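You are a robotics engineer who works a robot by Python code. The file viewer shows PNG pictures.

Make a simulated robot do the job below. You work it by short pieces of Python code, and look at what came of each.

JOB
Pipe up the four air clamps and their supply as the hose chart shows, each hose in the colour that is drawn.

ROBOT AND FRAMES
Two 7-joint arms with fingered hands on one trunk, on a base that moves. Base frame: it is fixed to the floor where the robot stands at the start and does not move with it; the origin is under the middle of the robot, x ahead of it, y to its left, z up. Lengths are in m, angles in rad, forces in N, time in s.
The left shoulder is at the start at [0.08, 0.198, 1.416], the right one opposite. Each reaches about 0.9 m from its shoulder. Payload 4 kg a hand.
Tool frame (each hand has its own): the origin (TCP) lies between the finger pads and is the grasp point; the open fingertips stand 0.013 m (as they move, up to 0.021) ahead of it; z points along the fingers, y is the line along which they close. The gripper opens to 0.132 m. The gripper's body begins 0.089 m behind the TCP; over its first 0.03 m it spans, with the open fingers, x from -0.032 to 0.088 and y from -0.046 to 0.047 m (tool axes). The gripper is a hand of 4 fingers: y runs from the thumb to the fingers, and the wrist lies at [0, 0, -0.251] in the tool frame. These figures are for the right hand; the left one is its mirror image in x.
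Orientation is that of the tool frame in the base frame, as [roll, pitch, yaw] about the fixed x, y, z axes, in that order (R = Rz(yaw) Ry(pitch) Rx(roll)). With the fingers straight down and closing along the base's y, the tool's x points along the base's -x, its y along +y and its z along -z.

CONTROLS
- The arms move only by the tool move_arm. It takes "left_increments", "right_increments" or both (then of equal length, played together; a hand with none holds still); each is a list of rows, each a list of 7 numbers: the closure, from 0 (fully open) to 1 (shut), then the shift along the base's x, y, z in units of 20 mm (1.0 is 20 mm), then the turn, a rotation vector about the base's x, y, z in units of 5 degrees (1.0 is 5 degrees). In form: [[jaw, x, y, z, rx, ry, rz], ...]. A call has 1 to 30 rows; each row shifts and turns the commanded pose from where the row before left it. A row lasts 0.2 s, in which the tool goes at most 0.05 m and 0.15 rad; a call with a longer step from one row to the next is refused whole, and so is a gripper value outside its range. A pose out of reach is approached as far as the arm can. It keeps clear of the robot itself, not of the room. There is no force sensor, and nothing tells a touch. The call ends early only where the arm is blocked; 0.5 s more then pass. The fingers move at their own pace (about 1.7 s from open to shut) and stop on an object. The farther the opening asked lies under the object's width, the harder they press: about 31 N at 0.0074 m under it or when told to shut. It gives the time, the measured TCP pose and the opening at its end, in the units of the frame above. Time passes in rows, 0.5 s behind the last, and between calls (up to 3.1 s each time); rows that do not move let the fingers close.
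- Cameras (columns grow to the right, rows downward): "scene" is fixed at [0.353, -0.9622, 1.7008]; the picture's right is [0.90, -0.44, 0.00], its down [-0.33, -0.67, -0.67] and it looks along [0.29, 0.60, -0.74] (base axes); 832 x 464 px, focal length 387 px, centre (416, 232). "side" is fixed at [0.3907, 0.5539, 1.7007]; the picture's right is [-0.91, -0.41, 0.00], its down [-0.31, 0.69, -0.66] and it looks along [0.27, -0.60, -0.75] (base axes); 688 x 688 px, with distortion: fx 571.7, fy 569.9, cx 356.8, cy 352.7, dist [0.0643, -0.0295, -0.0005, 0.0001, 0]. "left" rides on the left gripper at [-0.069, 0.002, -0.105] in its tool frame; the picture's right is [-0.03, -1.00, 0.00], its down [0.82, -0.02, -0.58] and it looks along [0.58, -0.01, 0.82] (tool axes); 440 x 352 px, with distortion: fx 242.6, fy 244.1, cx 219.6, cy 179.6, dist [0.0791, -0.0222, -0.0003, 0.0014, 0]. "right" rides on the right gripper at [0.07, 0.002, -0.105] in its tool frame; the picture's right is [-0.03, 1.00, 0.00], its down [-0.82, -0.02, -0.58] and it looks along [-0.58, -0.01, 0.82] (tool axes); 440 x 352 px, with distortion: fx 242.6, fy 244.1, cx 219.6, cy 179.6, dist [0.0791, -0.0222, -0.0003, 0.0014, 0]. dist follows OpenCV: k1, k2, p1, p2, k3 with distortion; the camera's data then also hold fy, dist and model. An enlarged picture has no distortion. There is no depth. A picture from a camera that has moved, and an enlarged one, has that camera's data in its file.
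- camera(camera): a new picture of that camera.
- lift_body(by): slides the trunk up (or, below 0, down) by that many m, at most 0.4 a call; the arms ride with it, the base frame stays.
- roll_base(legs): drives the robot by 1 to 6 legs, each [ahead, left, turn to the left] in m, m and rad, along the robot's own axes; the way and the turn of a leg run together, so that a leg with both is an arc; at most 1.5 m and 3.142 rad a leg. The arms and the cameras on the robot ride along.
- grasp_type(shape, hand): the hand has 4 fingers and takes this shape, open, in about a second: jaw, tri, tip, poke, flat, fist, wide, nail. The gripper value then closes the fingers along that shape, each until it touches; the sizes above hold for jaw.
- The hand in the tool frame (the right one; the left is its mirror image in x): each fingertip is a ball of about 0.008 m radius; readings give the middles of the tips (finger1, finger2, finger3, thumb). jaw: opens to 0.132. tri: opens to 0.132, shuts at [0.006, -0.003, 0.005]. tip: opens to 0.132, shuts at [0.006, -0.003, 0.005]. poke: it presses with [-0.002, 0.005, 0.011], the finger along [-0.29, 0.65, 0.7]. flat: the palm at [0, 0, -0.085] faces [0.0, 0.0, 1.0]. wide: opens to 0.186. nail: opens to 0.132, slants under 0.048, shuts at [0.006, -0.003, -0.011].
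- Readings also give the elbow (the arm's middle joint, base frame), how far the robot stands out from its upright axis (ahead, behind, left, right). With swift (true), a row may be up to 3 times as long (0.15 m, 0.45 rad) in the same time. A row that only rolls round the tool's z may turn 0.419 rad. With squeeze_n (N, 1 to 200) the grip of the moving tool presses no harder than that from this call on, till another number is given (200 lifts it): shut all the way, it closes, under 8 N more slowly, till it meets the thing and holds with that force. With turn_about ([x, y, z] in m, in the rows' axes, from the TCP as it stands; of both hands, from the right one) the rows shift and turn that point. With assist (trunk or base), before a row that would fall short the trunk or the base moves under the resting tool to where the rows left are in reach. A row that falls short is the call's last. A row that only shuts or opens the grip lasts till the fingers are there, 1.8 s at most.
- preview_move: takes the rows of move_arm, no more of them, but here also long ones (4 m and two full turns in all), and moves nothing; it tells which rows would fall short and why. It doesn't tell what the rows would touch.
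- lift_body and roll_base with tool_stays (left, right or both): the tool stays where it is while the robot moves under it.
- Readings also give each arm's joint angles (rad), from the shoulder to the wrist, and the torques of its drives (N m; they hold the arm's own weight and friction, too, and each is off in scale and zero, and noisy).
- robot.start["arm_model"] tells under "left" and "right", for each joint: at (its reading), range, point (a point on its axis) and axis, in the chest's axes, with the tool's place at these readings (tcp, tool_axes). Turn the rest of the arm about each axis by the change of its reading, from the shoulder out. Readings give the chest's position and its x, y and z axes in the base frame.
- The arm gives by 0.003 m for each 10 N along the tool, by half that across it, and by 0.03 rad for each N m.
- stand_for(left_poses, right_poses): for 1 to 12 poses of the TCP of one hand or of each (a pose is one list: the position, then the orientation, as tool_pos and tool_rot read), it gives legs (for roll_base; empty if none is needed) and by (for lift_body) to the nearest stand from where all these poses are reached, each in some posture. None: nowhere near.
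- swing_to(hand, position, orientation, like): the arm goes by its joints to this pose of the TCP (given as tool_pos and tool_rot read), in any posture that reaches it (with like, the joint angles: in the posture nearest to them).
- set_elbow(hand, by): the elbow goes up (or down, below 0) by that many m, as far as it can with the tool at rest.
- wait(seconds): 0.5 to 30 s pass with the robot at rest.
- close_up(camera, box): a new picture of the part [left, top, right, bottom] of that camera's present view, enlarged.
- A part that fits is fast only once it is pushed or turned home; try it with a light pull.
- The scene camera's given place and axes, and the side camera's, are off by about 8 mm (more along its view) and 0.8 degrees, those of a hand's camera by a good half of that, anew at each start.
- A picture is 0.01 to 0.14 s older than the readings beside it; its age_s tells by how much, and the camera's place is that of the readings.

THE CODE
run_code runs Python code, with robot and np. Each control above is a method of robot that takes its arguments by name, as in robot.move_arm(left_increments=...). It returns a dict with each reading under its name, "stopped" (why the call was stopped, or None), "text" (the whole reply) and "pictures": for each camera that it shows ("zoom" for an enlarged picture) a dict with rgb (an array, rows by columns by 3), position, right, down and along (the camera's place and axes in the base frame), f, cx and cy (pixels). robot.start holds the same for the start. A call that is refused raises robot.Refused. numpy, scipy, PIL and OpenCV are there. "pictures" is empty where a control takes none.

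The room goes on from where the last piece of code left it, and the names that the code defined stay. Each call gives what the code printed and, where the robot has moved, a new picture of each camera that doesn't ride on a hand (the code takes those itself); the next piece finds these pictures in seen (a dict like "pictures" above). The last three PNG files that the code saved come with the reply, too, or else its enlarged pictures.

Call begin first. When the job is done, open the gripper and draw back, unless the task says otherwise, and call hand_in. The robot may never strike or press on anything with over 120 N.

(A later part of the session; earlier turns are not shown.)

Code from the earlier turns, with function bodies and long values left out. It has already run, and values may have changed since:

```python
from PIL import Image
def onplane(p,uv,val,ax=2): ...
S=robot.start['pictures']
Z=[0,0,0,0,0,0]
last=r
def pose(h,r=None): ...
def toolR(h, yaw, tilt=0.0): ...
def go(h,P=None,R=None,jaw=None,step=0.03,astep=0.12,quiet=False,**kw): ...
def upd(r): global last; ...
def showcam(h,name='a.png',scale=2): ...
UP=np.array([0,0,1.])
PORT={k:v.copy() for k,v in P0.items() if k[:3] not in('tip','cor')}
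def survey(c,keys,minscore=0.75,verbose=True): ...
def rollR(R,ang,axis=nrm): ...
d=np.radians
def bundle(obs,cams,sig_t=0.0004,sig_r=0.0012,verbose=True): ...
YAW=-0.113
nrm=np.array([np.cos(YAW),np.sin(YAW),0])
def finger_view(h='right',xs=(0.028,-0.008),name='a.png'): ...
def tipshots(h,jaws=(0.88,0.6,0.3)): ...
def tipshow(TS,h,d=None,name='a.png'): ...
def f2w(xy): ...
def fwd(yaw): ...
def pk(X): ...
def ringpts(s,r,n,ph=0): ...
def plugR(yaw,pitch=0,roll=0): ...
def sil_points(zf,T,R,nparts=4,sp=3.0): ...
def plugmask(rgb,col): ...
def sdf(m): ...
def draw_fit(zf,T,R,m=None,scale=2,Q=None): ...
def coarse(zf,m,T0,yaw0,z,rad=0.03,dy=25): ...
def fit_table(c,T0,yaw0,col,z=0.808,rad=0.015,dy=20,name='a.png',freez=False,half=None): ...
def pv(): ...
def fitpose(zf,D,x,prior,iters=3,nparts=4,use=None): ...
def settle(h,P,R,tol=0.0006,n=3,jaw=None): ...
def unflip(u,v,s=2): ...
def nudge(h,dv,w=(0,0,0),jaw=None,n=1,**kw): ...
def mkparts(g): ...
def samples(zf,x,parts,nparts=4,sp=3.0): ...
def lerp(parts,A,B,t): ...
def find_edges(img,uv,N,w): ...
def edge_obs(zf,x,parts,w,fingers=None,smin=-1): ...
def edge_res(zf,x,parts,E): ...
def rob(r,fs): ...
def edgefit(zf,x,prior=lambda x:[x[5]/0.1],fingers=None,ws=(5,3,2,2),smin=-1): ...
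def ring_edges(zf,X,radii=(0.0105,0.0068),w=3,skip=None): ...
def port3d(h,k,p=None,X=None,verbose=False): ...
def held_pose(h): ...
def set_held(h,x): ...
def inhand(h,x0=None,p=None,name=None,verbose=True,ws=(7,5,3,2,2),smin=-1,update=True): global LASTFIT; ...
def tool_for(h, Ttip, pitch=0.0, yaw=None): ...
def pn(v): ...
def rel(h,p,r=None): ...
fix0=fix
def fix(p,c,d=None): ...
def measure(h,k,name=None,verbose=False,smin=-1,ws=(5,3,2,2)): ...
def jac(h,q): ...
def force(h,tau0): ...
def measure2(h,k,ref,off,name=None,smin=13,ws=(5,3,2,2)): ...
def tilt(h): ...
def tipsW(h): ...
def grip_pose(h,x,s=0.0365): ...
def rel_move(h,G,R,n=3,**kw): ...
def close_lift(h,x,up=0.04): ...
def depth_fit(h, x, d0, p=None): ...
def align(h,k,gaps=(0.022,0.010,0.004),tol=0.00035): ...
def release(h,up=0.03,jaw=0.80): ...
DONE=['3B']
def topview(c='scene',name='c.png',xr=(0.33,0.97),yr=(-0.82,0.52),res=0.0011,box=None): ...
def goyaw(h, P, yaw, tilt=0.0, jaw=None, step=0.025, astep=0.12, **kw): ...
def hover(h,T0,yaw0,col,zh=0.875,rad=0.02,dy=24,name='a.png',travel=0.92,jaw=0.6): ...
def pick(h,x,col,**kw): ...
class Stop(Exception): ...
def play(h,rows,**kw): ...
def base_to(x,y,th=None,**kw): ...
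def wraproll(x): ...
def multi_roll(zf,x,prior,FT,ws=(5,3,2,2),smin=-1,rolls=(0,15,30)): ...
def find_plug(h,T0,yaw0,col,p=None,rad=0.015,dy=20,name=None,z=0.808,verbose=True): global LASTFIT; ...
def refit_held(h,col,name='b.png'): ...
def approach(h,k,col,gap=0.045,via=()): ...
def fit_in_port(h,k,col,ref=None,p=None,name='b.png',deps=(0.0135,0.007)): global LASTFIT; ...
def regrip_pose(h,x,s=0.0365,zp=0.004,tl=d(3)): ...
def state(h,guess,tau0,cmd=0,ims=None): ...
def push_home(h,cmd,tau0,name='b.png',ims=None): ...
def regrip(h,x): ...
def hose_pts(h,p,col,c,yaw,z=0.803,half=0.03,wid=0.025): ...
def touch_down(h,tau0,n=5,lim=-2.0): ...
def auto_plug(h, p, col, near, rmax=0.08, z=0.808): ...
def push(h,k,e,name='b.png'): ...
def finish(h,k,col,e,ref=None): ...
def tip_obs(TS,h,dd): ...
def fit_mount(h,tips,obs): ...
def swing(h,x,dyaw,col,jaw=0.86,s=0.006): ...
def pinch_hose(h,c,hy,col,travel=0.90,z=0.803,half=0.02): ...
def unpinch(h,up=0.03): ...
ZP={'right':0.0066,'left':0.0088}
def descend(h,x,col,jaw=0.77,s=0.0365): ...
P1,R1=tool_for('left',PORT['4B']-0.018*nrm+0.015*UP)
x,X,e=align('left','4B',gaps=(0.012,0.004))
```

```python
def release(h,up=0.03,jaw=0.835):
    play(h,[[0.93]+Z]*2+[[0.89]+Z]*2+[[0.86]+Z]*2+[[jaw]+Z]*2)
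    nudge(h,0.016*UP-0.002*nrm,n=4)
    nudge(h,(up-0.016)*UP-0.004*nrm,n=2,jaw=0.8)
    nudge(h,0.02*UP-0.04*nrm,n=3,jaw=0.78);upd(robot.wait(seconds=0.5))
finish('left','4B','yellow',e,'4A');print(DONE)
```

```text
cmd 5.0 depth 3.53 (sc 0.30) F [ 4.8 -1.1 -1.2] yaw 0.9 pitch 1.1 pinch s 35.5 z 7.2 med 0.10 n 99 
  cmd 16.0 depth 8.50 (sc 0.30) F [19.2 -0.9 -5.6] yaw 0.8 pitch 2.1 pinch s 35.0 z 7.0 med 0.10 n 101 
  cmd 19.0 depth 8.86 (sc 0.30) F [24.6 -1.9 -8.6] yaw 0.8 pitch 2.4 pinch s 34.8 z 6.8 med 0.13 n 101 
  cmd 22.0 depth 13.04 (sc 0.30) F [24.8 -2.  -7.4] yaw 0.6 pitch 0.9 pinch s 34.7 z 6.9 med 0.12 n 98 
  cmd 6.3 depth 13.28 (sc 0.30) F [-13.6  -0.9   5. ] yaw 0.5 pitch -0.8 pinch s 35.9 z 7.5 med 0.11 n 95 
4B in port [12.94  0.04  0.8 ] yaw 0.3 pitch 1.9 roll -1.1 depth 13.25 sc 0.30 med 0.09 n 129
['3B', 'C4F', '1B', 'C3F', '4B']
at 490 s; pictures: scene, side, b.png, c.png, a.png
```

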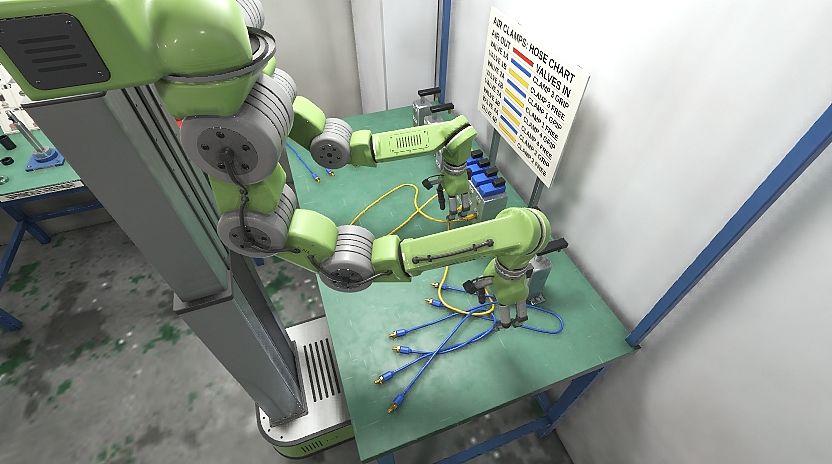

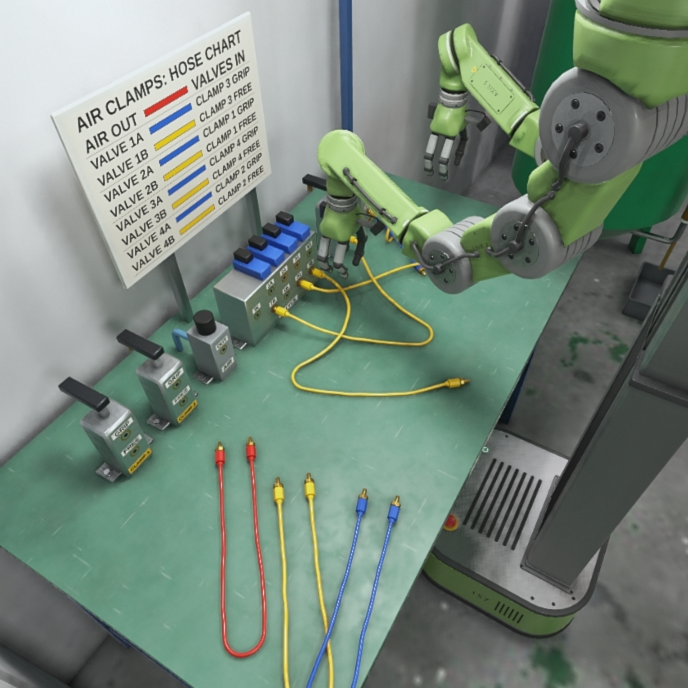

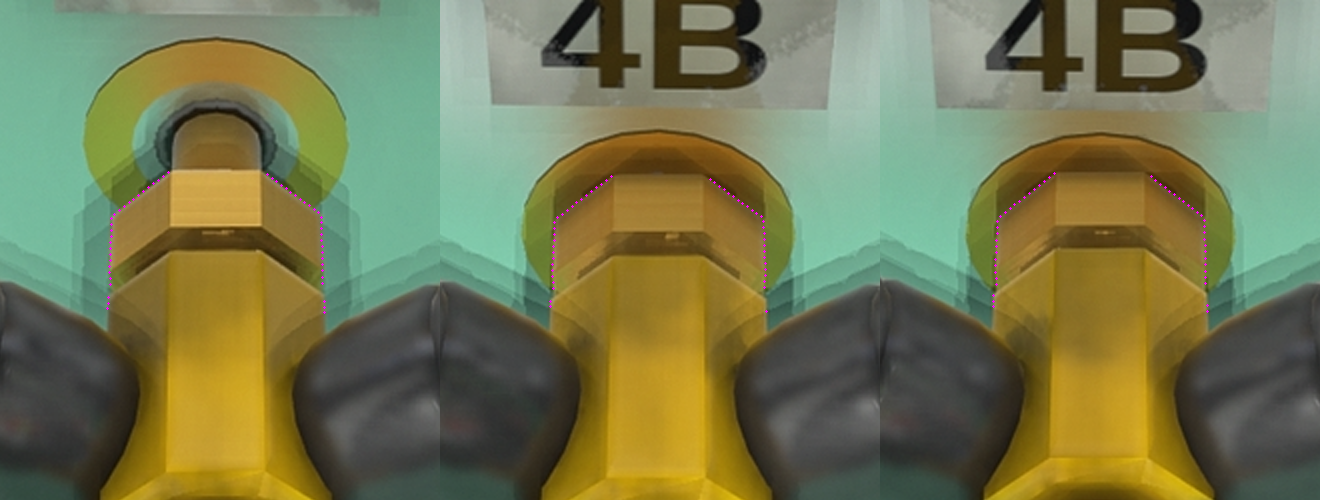

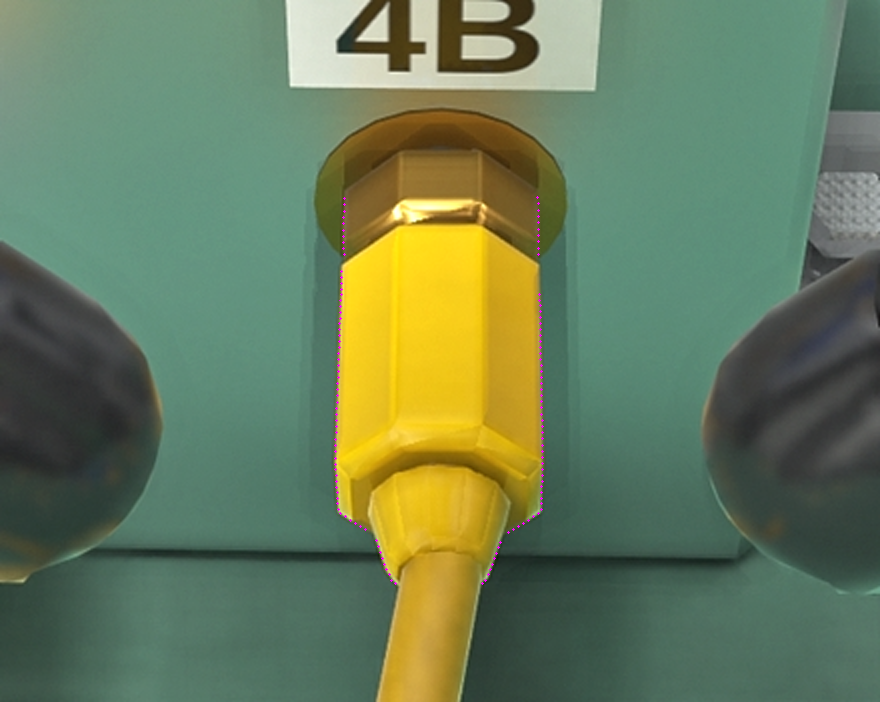

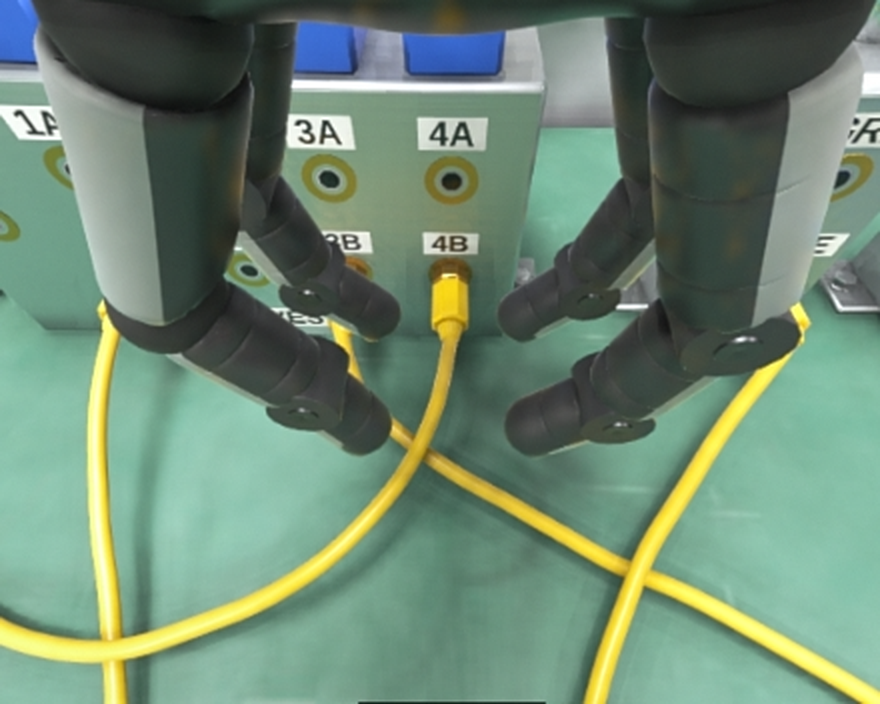

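```python
def push_home(h,cmd,tau0,name='b.png',ims=None):
    ims=ims if ims is not None else []
    fs=1.0 if h=='right' else 1.45
    def step(to,guess=0.012):
        nonlocal cmd
        nudge(h,(to-cmd)*nrm,n=max(2,int(abs(to-cmd)/0.002)));cmd=to;upd(robot.wait(seconds=0.5))
        return state(h,guess,tau0,cmd,ims)
    def out(ok):
        Image.fromarray(np.hstack(ims[:1]+ims[-2:])).save(name);return ok
    x,dep,F,good=step(0.0165)
    while good and dep<0.0124 and cmd<0.028 and F@nrm<30*fs and LASTFIT['s']>0.030:
        x,dep,F,good=step(cmd+0.003)
    if not good or dep<0.0124: print('not home');return out(False)
    x,dep,F,good=step(cmd-max(0,F@nrm)/fs*0.00052-0.0028)
    if good and F@nrm>-3.5*fs: x,dep,F,good=step(cmd-0.002)
    if not good or dep<0.0124: print('came out or bad fit');return out(False)
    nudge(h,-(F@nrm)/fs*0.0005*nrm,n=2)
    return out(True)
print('side bench corner',onplane(fix0(S['scene'],'scene'),(215,155),0.75),onplane(fix0(S['scene'],'scene'),(262,265),0.0))
go('left',np.array([0.76,-0.25,0.95]),toolR('left',YAW))
go('left',np.array([0.70,0.0,0.96]),toolR('left',YAW))
base_to(0.12,-0.10)
x=hover('right',(0.476,-0.175),d(217),'yellow',travel=0.92)
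```

```text
side bench corner [0.2002 0.5373 0.75  ] [ 0.172   0.5714 -0.    ]
left at [ 0.7594 -0.2494  0.9508] err [-0.6  0.6  0.8] rot err [-0.0665 -0.2807 -0.172 ] q [-0.337, -0.019, 0.593, 1.377, 2.131, 2.534, 0.887]
left at [ 0.7003 -0.0008  0.9597] err [ 0.3 -0.8 -0.3] rot err [ 0.0206 -0.1177 -0.1719] q [0.328, -0.454, 0.887, 1.548, 2.072, 2.609, 0.162]
base [0.1155, -0.0989, -0.097] L [0.5355, 0.1582, 0.9596] R [0.5388, -0.4871, 0.9634]
right at [ 0.5249 -0.1389  0.9214] err [ 0.9819 -0.0089  1.4   ] rot err [-0.0842 -0.1351 -0.0443] q [-0.555, -0.393, 1.148, 0.977, 2.393, 2.15, -2.513]
plug tip [ 0.4737 -0.175   0.8069] ypr [213.7  -1.9  -0.4] med 0.11 n 204
at 505 s; pictures: scene, side, a.png, b.png
```

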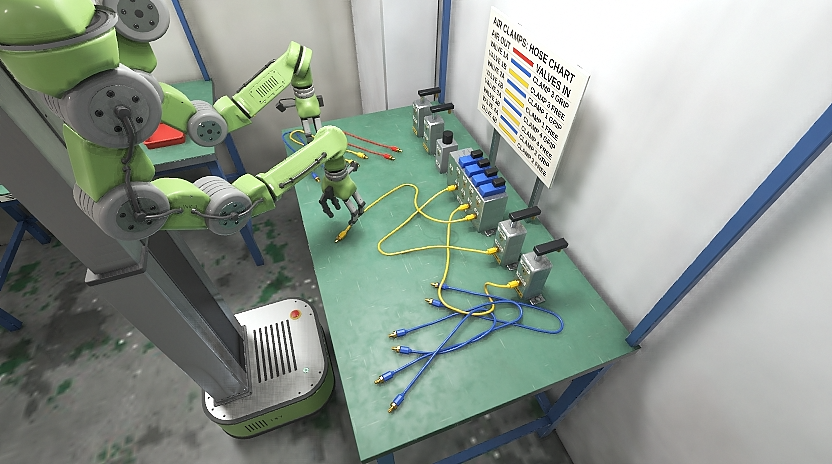

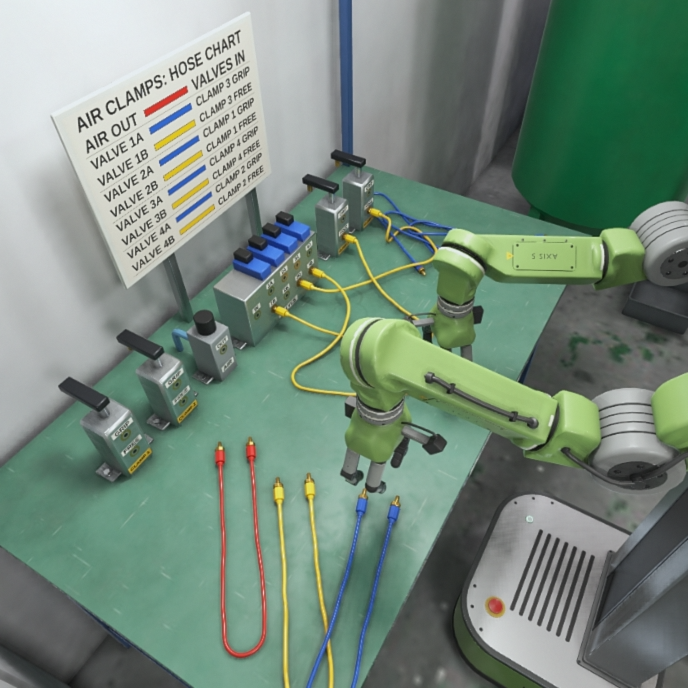

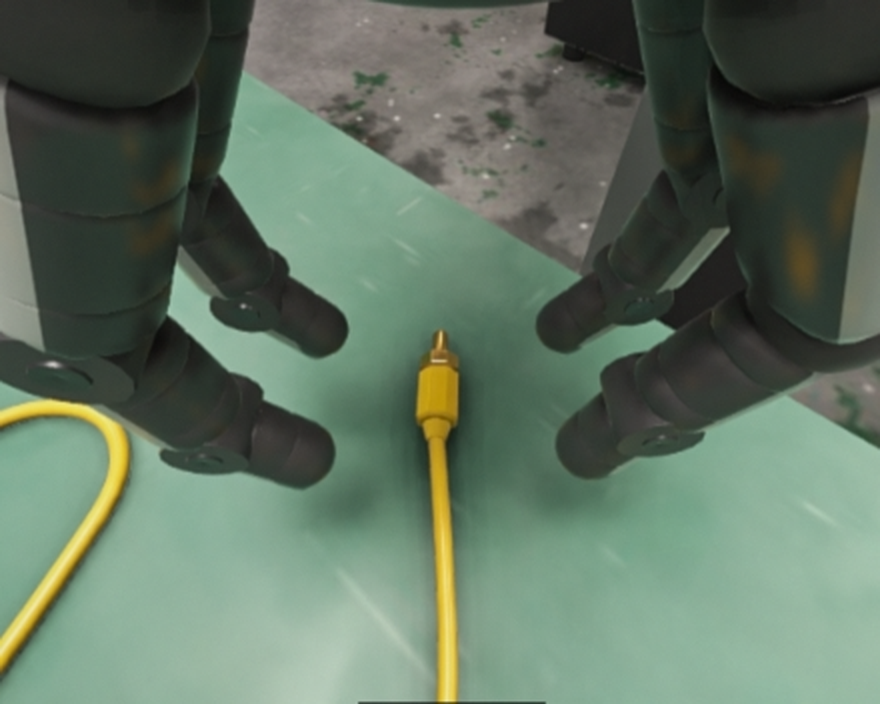

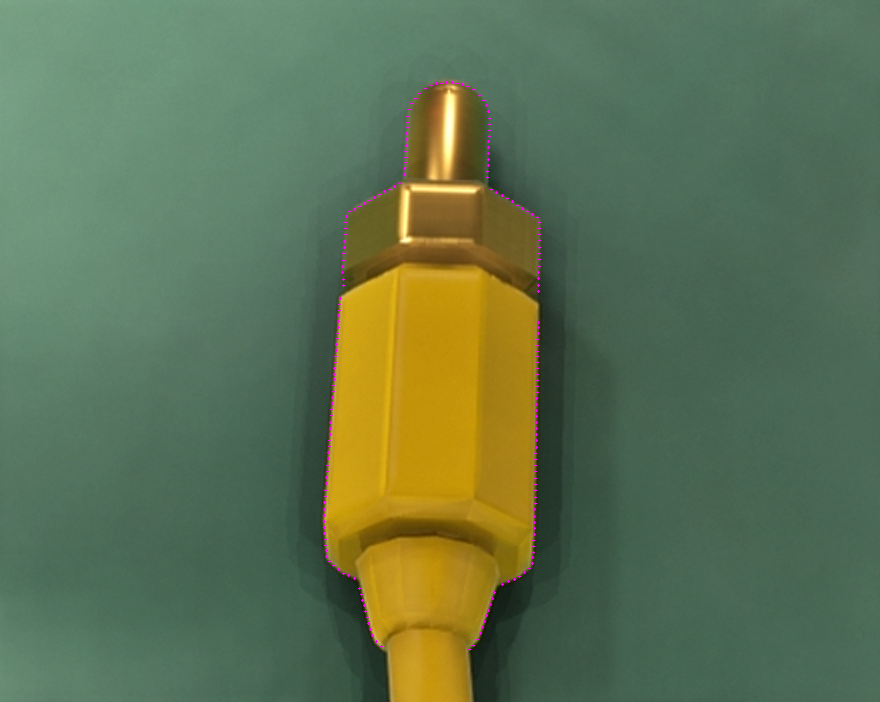

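```python
xx=pick('right',x,'yellow')
go('right',np.array([0.53,-0.13,0.92]),toolR('right',d(200)),step=0.015)
base_to(0.18,0.02)
goyaw('right',np.array([0.66,0.06,0.93]),d(130),step=0.015,astep=0.08);upd(robot.wait(seconds=0.5))
showcam('right')
```

```text
plug tip [ 0.4732 -0.1751  0.8069] ypr [213.6  -1.6   0.2] med 0.09 n 200
touch [ 0.5  0.1 -1.8] [ 0.5195 -0.1449  0.8144]
plug ypr [213.7  -1.4   0.1] in tool tip [-54.8  -0.    7.7] pinch s 36.9 y 0.1 z 6.7 relpitch -1.6 med 0.14 n 204
tips [[0.0171, 0.005, 0.0009], [-0.0177, 0.0114, 0.0039], [-0.018, -0.0119, 0.0038], [0.0181, -0.0085, 0.0032]]
plug ypr [-146.    -1.2   -0.1] in tool tip [-54.6  -0.2   7.3] pinch s 36.6 y -0.4 z 6.3 relpitch -1.6 med 0.14 n 129
right at [ 0.5314 -0.1298  0.921 ] err [1.4 0.2 1. ] rot err [ 0.0072 -0.1193 -0.0611] q [-0.567, -0.337, 1.089, 0.995, 2.381, 2.169, -2.215]
base [0.1838, 0.0154, -0.109] L [0.6026, 0.2778, 0.9595] R [0.596, -0.0111, 0.9199]
right at [0.6609 0.0596 0.9305] err [ 0.9 -0.4  0.5] rot err [-0.3374  0.1355 -0.1916] q [-0.641, 0.152, 0.724, 0.866, 2.379, 2.169, -0.92]
at 527 s; pictures: scene, side, b.png, a.png
```

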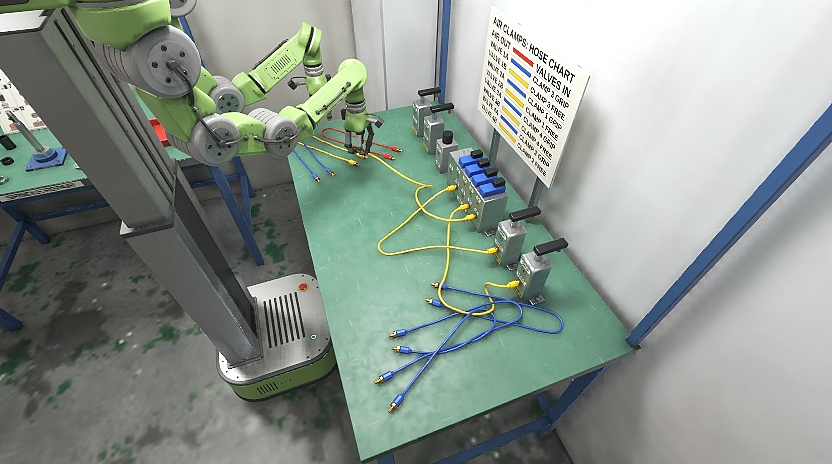

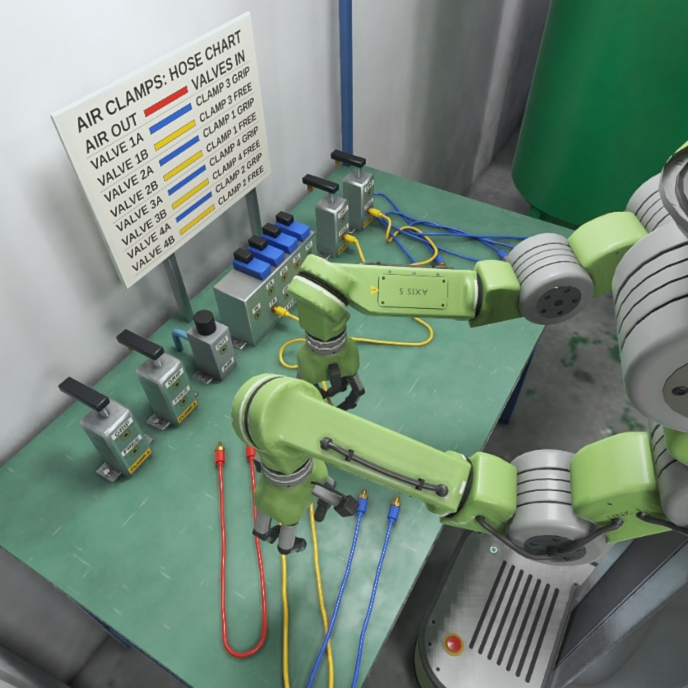

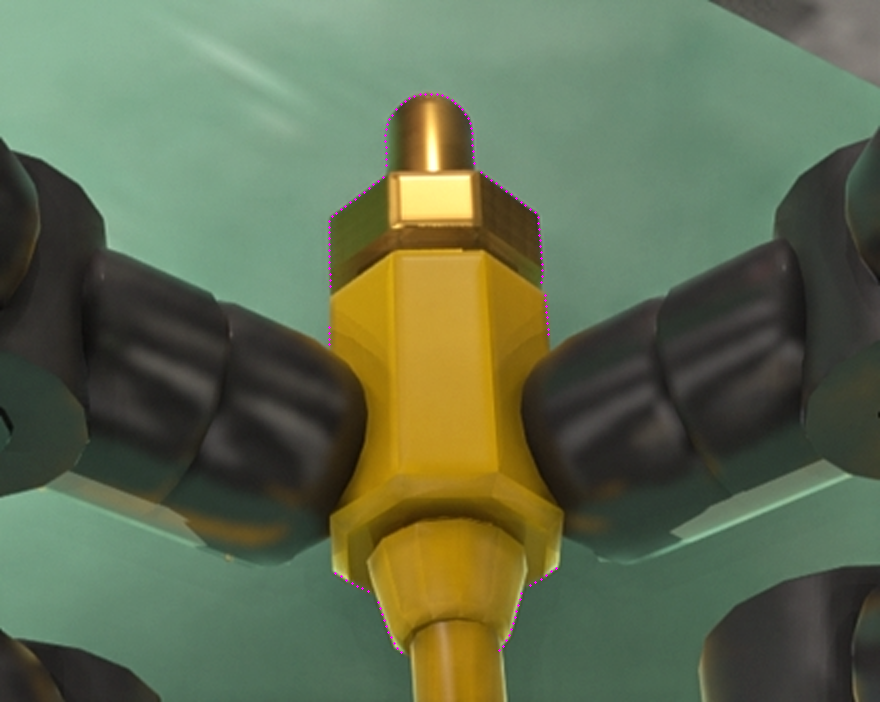

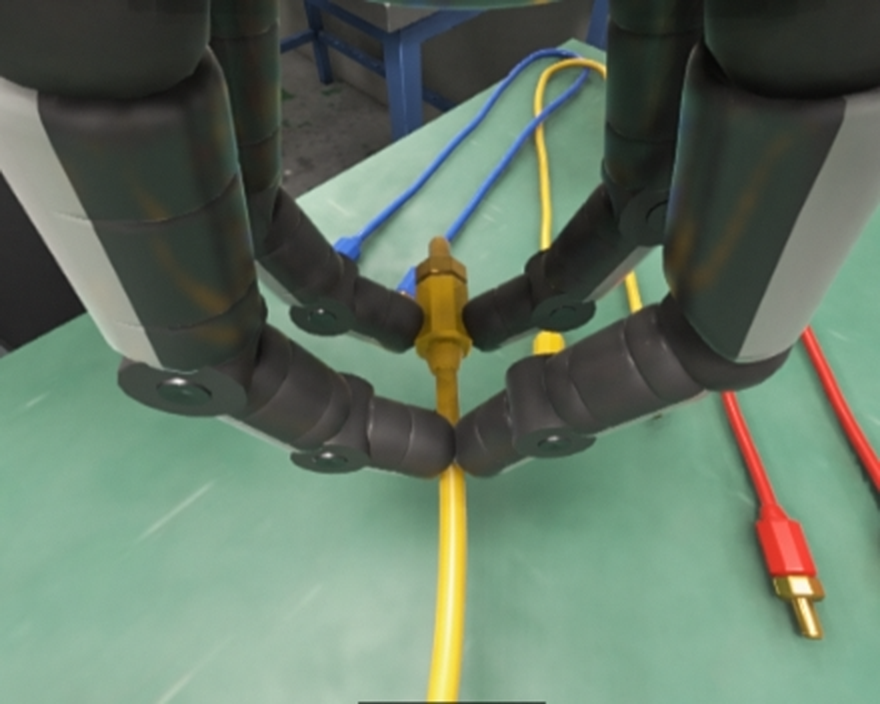

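```python
base_to(0.32,0.09,tool_stays='right')
goyaw('right',np.array([0.74,0.10,0.92]),d(70),step=0.015,astep=0.08)
goyaw('right',np.array([0.82,0.12,0.89]),d(10),step=0.015,astep=0.08)
x,X,e=approach('right','C2F','yellow',gap=0.035)
showcam('right')
```

```text
base [0.3171, 0.0944, -0.105] L [0.738, 0.3518, 0.959] R [0.6613, 0.0588, 0.9304]
right at [0.7397 0.1    0.9203] err [-0.3  0.   0.3] rot err [ 0.0178 -0.2865  0.0491] q [-0.637, -0.089, 0.705, 1.218, 2.29, 2.313, 0.03]
right at [0.8178 0.1191 0.8897] err [-2.2 -0.9 -0.3] rot err [ 0.0037  0.1752 -0.0539] q [-0.588, 0.332, 0.34, 1.012, 2.436, 2.08, 1.176]
right at [0.8445 0.1243 0.8555] err [ 0.8509 -1.1772 -0.1762] rot err [-0.0742  0.1507  0.0985] q [-0.583, 0.489, 0.175, 0.881, 2.545, 1.843, 1.583]
plug ypr [-5.6  6.1  4.4] in tool tip [-56.5  -0.1   6.6] pinch s 38.7 y -0.6 z 9.8 relpitch 4.7 med 0.38 n 141
C2F tip-port [-32.04  -1.33   1.93] yaw 0.8 pitch 6.0 | pinch s 38.6 y -0.6 z 9.7 med 0.40 n 143 | port [-0.36  0.64 -1.07] [96, 96]
C2F tip-port [-22.83   0.71  -0.72] yaw -0.2 pitch -4.9 | pinch s 36.7 y -0.5 z 6.3 med 0.20 n 134 | port [-0.93  0.6   0.07] [96, 96]
C2F tip-port [-9.8  -0.3  -0.01] yaw -0.0 pitch 0.1 | pinch s 36.8 y -0.5 z 6.5 med 0.16 n 133 | port [-1.04  2.14 -0.66] [85, 95]
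C2F tip-port [-4.27 -0.34  0.11] yaw -0.0 pitch 0.1 | pinch s 36.8 y -0.5 z 6.5 med 0.15 n 134 | port [-1.36  0.66 -0.66] [84, 77]
at 544 s; pictures: scene, side, b.png, a.png
```

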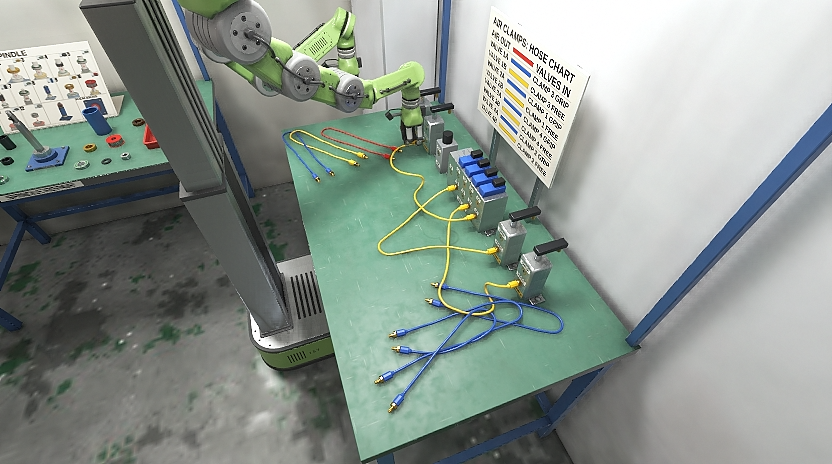

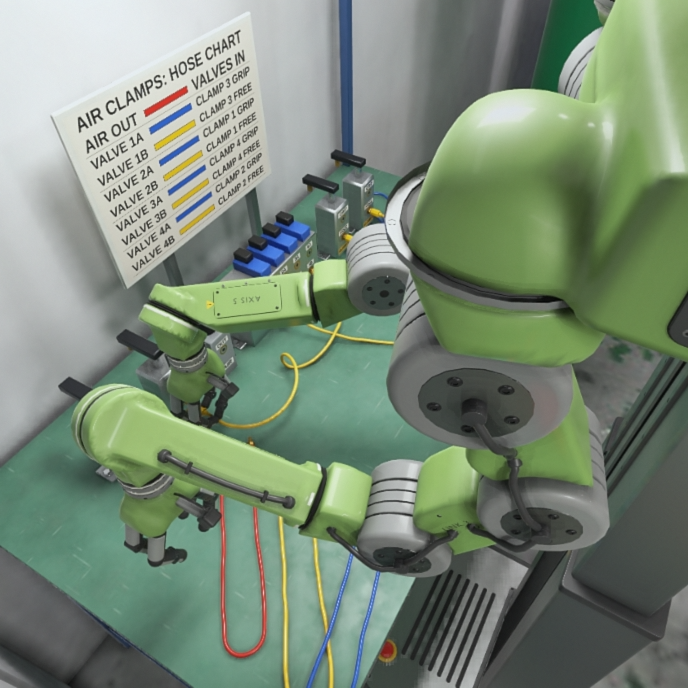

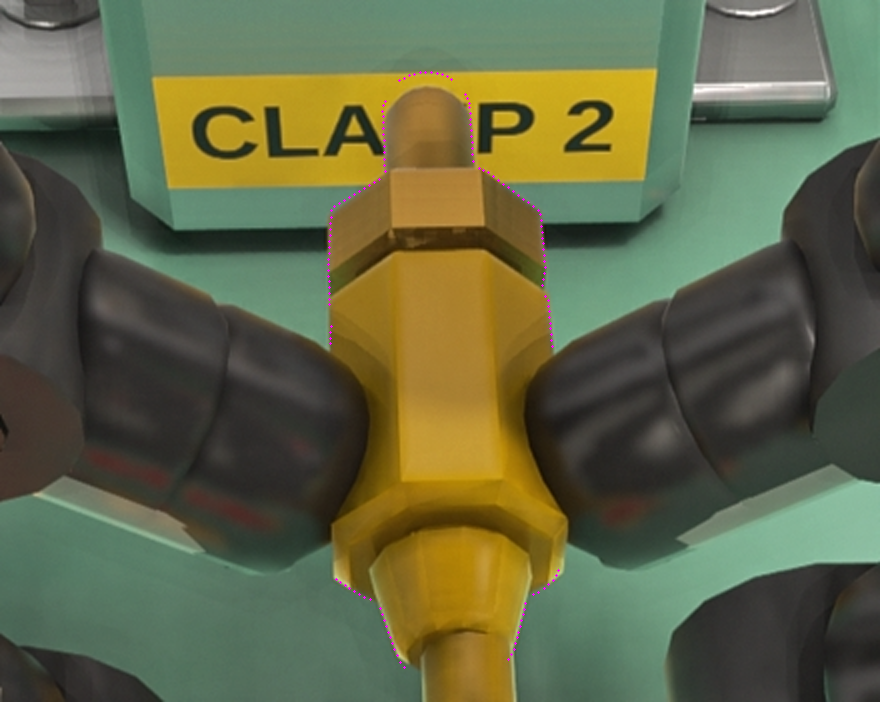

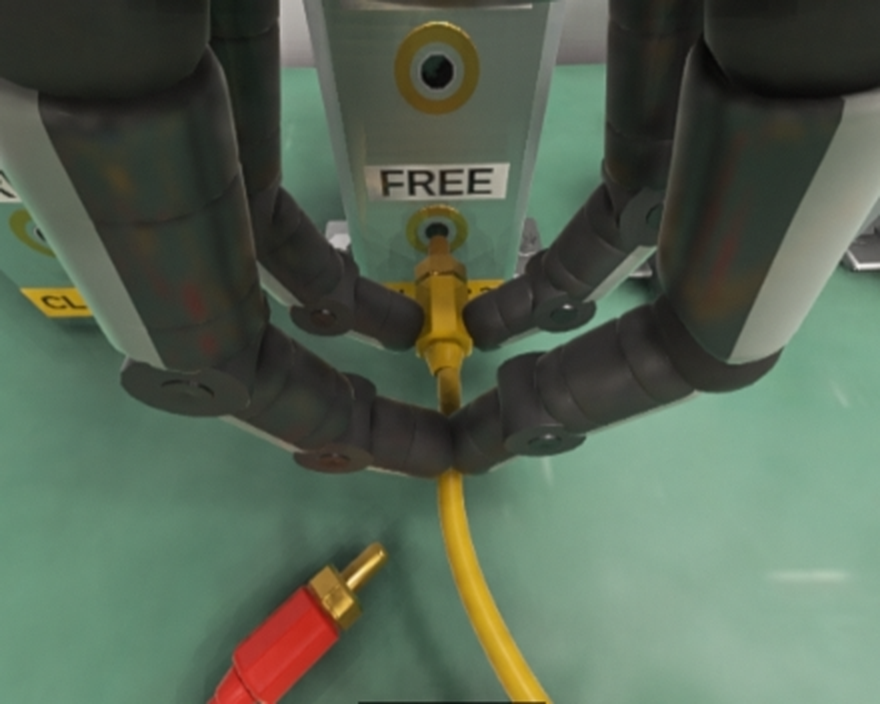

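```python
finish('right','C2F','yellow',e,'C2G');print(DONE)
```

```text
cmd 5.0 depth 3.21 (sc 0.30) F [2.8 0.  0.3] yaw 0.1 pitch 0.4 pinch s 36.7 z 6.7 med 0.11 n 97 
  cmd 16.5 depth 8.63 (sc 0.30) F [15.3  0.1 -1.9] yaw -0.2 pitch 2.0 pinch s 36.1 z 6.2 med 0.12 n 100 
  cmd 19.5 depth 12.05 (sc 0.30) F [12.1 -1.3 -0.8] yaw 0.5 pitch 0.6 pinch s 36.0 z 6.1 med 0.08 n 96 
  cmd 22.5 depth 12.93 (sc 0.30) F [18.4  0.4 -3.5] yaw -0.1 pitch 1.1 pinch s 35.8 z 5.9 med 0.12 n 100 
  cmd 10.1 depth 13.11 (sc 0.30) F [-4.1  0.1  2. ] yaw 0.2 pitch -0.0 pinch s 36.6 z 6.3 med 0.09 n 93 
C2F in port [12.67  0.18  0.67] yaw 0.2 pitch 2.0 roll 1.1 depth 13.74 sc 0.30 med 0.10 n 132
['3B', 'C4F', '1B', 'C3F', '4B', 'C2F']
at 558 s; pictures: scene, side, b.png, c.png, a.png
```

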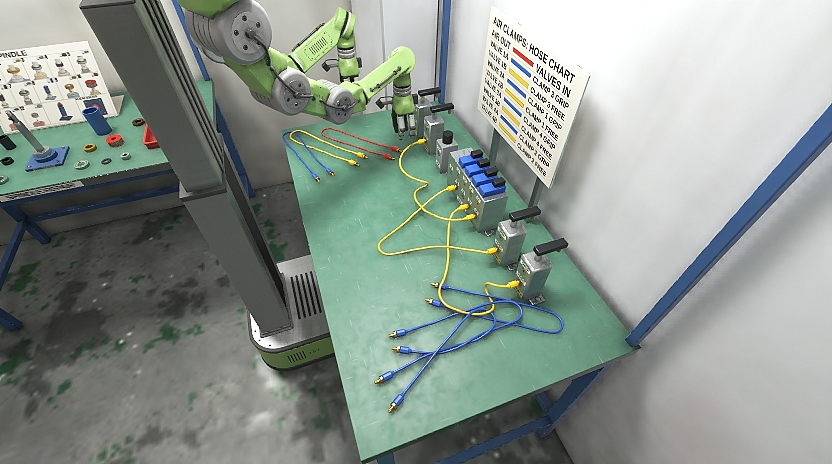

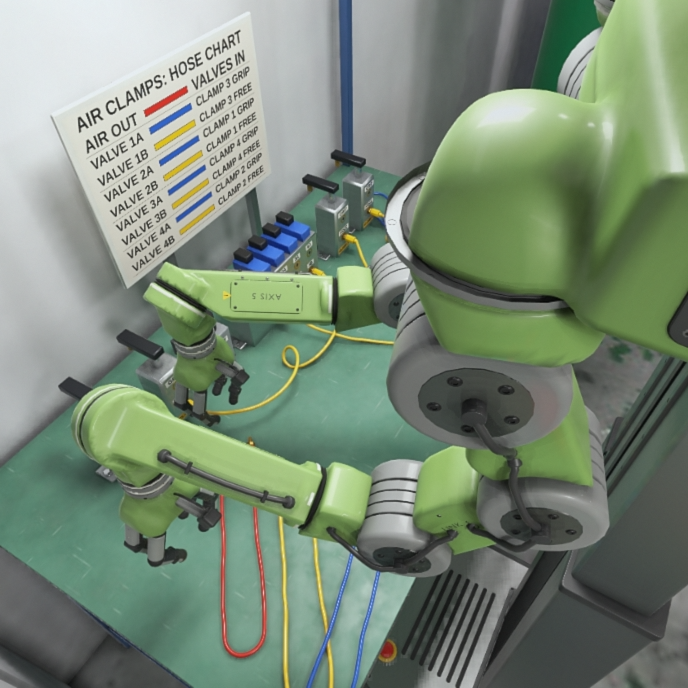

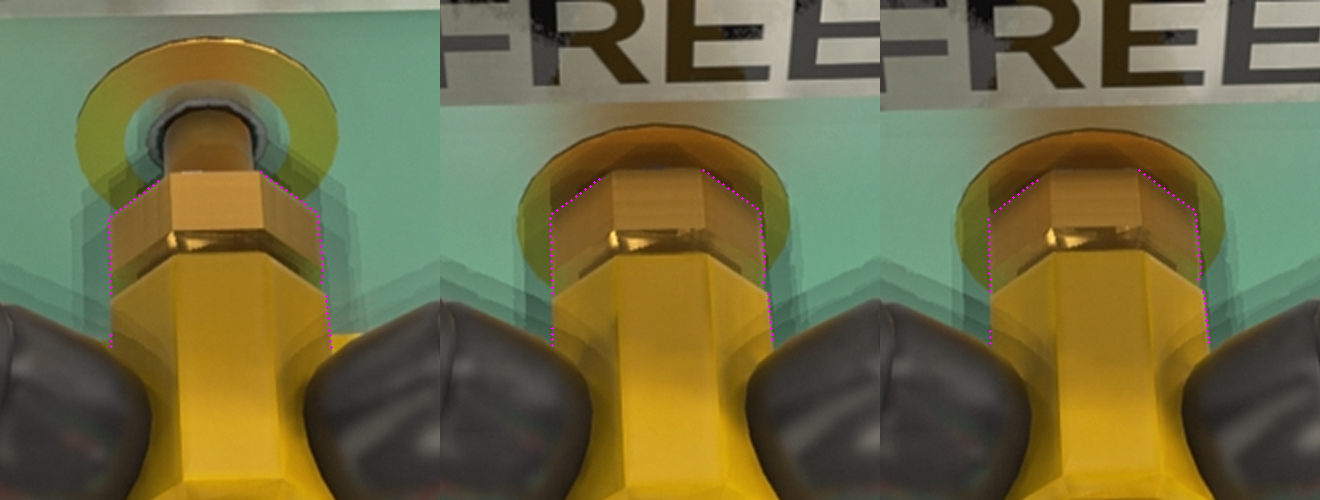

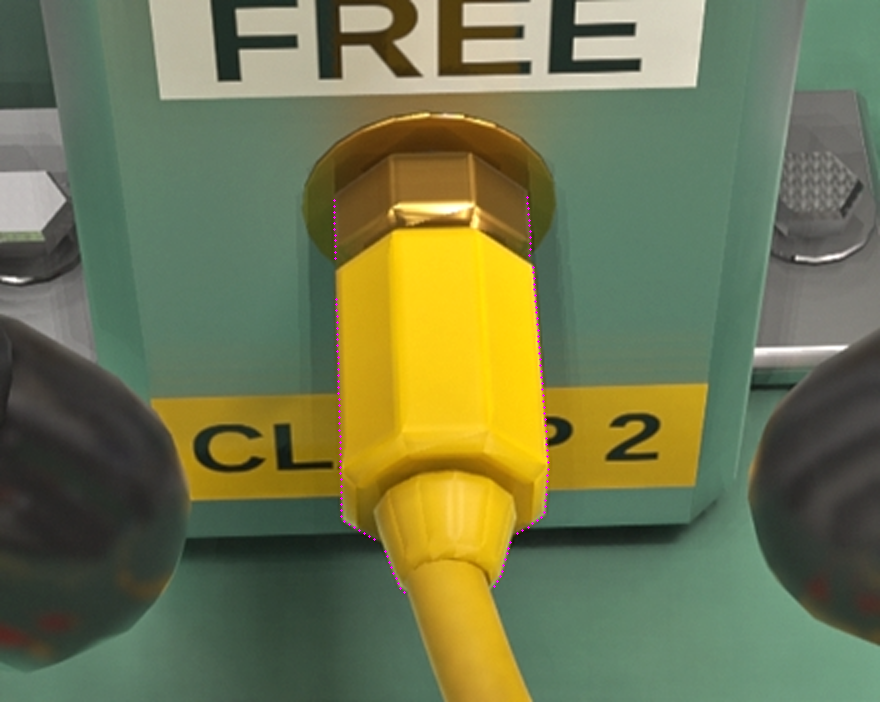

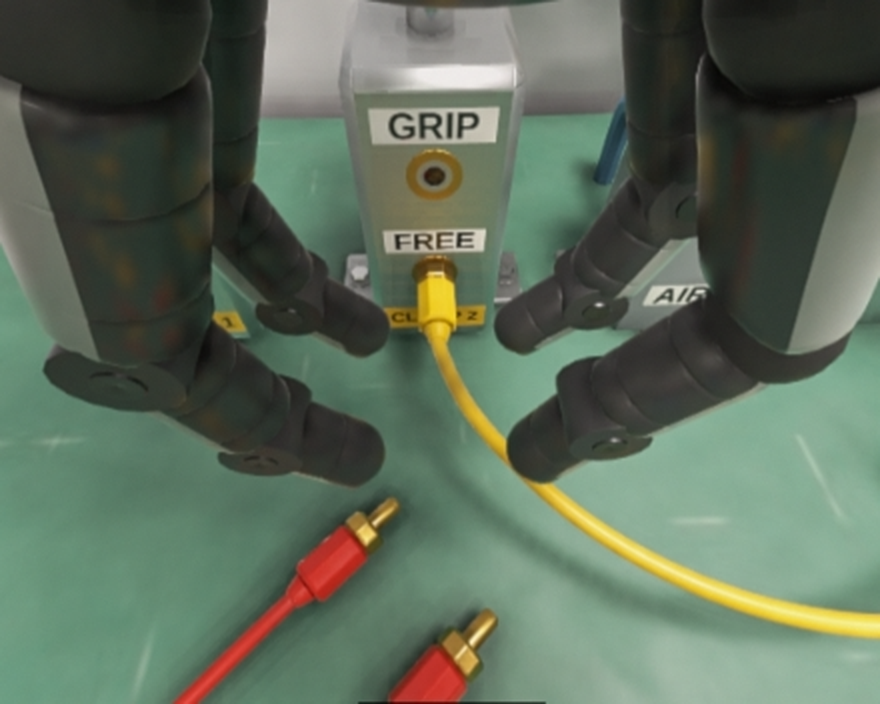

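```python
go('right',np.array([0.78,0.02,0.93]),toolR('right',YAW),jaw=0.6)
go('right',np.array([0.72,-0.16,0.95]),toolR('right',YAW))
x=hover('left',(0.847,0.143),d(-57),'red',travel=0.93,zh=0.885)
```

```text
right at [0.7805 0.02   0.93  ] err [0.5 0.  0. ] rot err [ 0.1855 -0.1937  0.1955] q [-0.422, -0.03, 0.609, 1.3, 2.239, 2.391, 1.094]
right at [ 0.7192 -0.1607  0.9477] err [-0.8 -0.7 -2.3] rot err [-0.3622  0.1569 -0.1482] q [0.033, -0.387, 0.859, 1.471, 2.126, 2.532, 0.538]
left at [0.8144 0.1921 0.9299] err [ 0.0783 -1.2202 -0.1   ] rot err [0.0775 0.091  0.1053] q [-0.117, -0.138, 0.737, 1.272, 2.239, 2.388, -0.101]
plug tip [0.8474 0.1433 0.8067] ypr [-55.6  -0.7  23.4] med 0.16 n 210
at 566 s; pictures: scene, side, a.png, b.png
```

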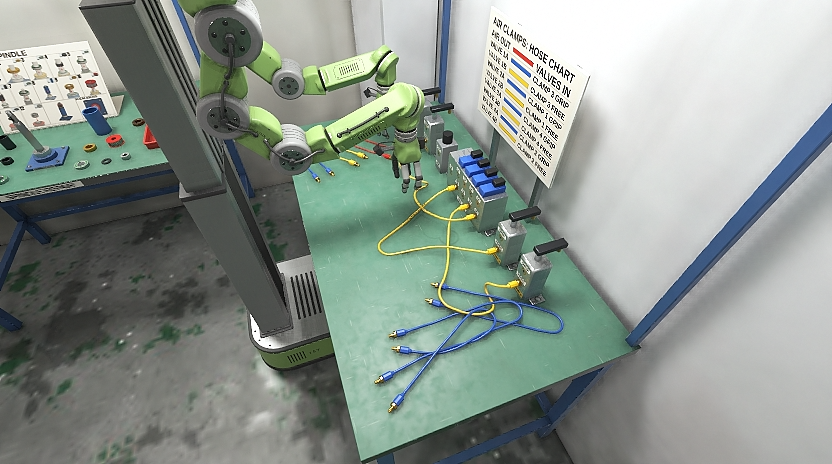

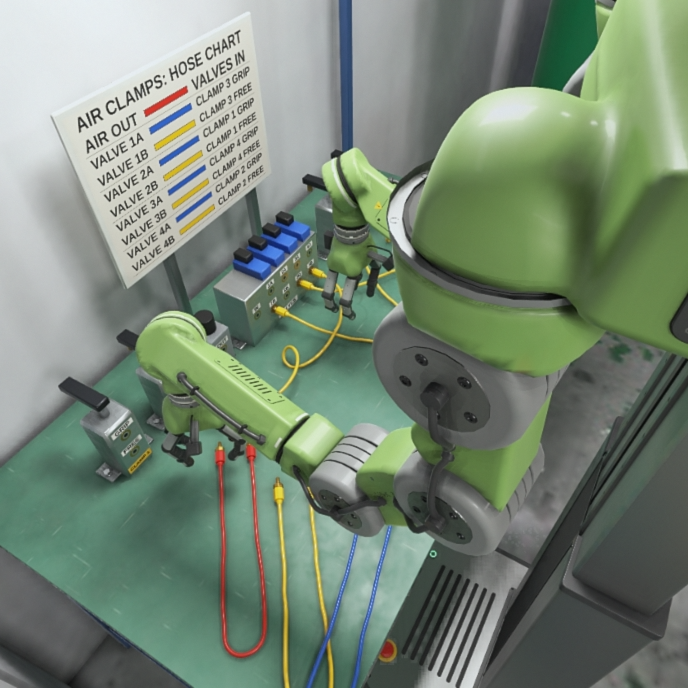

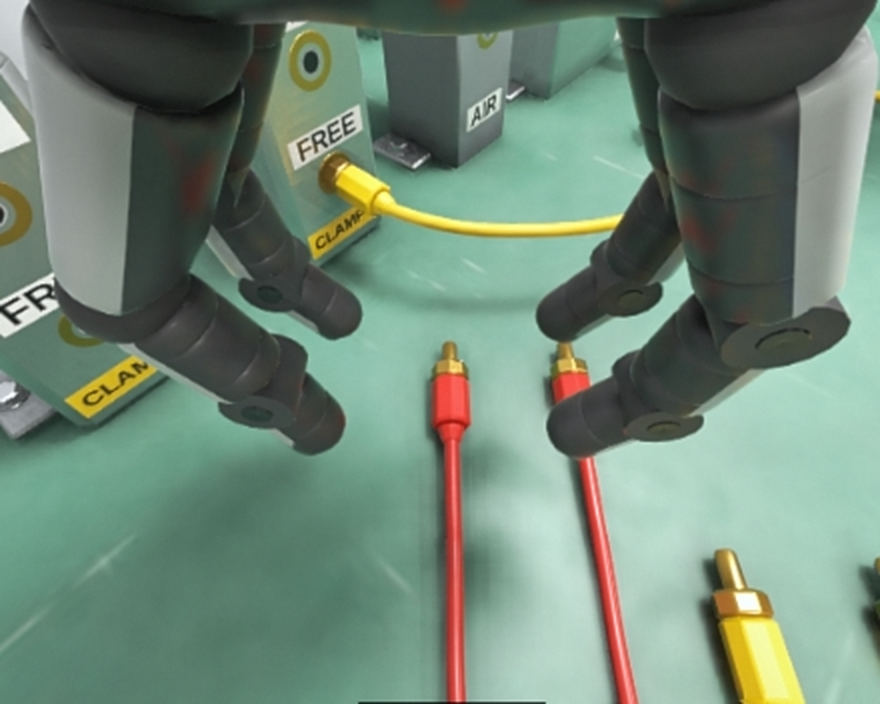

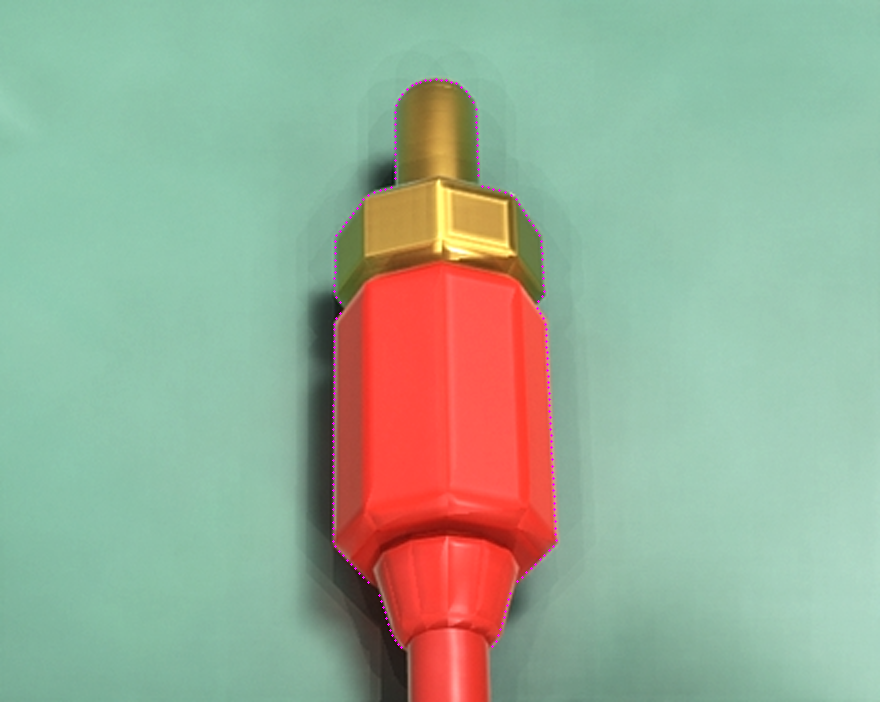

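```python
xx=pick('left',x,'red')
goyaw('left',np.array([0.835,0.27,0.90]),d(-45),step=0.012)
goyaw('left',np.array([0.83,0.35,0.93]),d(-35),step=0.012);upd(robot.wait(seconds=0.5))
inhand('left',name='b.png')
showcam('left');topview('scene',xr=(0.4,0.97),yr=(-0.1,0.55),res=0.0008,box=[270,90,470,210])
```

```text
plug tip [0.846  0.1431 0.806 ] ypr [-55.4  -0.9  23.4] med 0.17 n 197
touch [ 0.6 -0.4 -1.6] [0.8154 0.1885 0.8166]
plug ypr [-55.3  -1.   22.6] in tool tip [54.7 -0.2  9.9] pinch s 36.7 y 0.0 z 9.4 relpitch -0.7 med 0.19 n 213
tips [[-0.0171, 0.0066, 0.0073], [0.0182, 0.0136, 0.0047], [0.0178, -0.0121, 0.0049], [-0.0194, -0.0091, 0.0071]]
plug ypr [-56.    1.4  21.9] in tool tip [55.9  0.1 11.4] pinch s 37.9 y -0.1 z 12.5 relpitch 1.7 med 0.24 n 143
left at [0.8354 0.2722 0.9004] err [0.4 2.2 0.4] rot err [ 0.1051 -0.2671  0.0231] q [0.08, -0.068, 0.614, 1.251, 2.334, 2.246, 0.002]
left at [0.8287 0.3492 0.9292] err [-1.3 -0.8 -0.8] rot err [-0.347  -0.0364 -0.1228] q [0.274, -0.094, 0.705, 1.255, 2.255, 2.375, -0.103]
plug ypr [-35.3   0.4  21.5] in tool tip [55.5  0.  11.8] pinch s 37.5 y -0.1 z 11.9 relpitch 0.3 med 0.32 n 141
at 582 s; pictures: scene, side, b.png, a.png, c.png
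```

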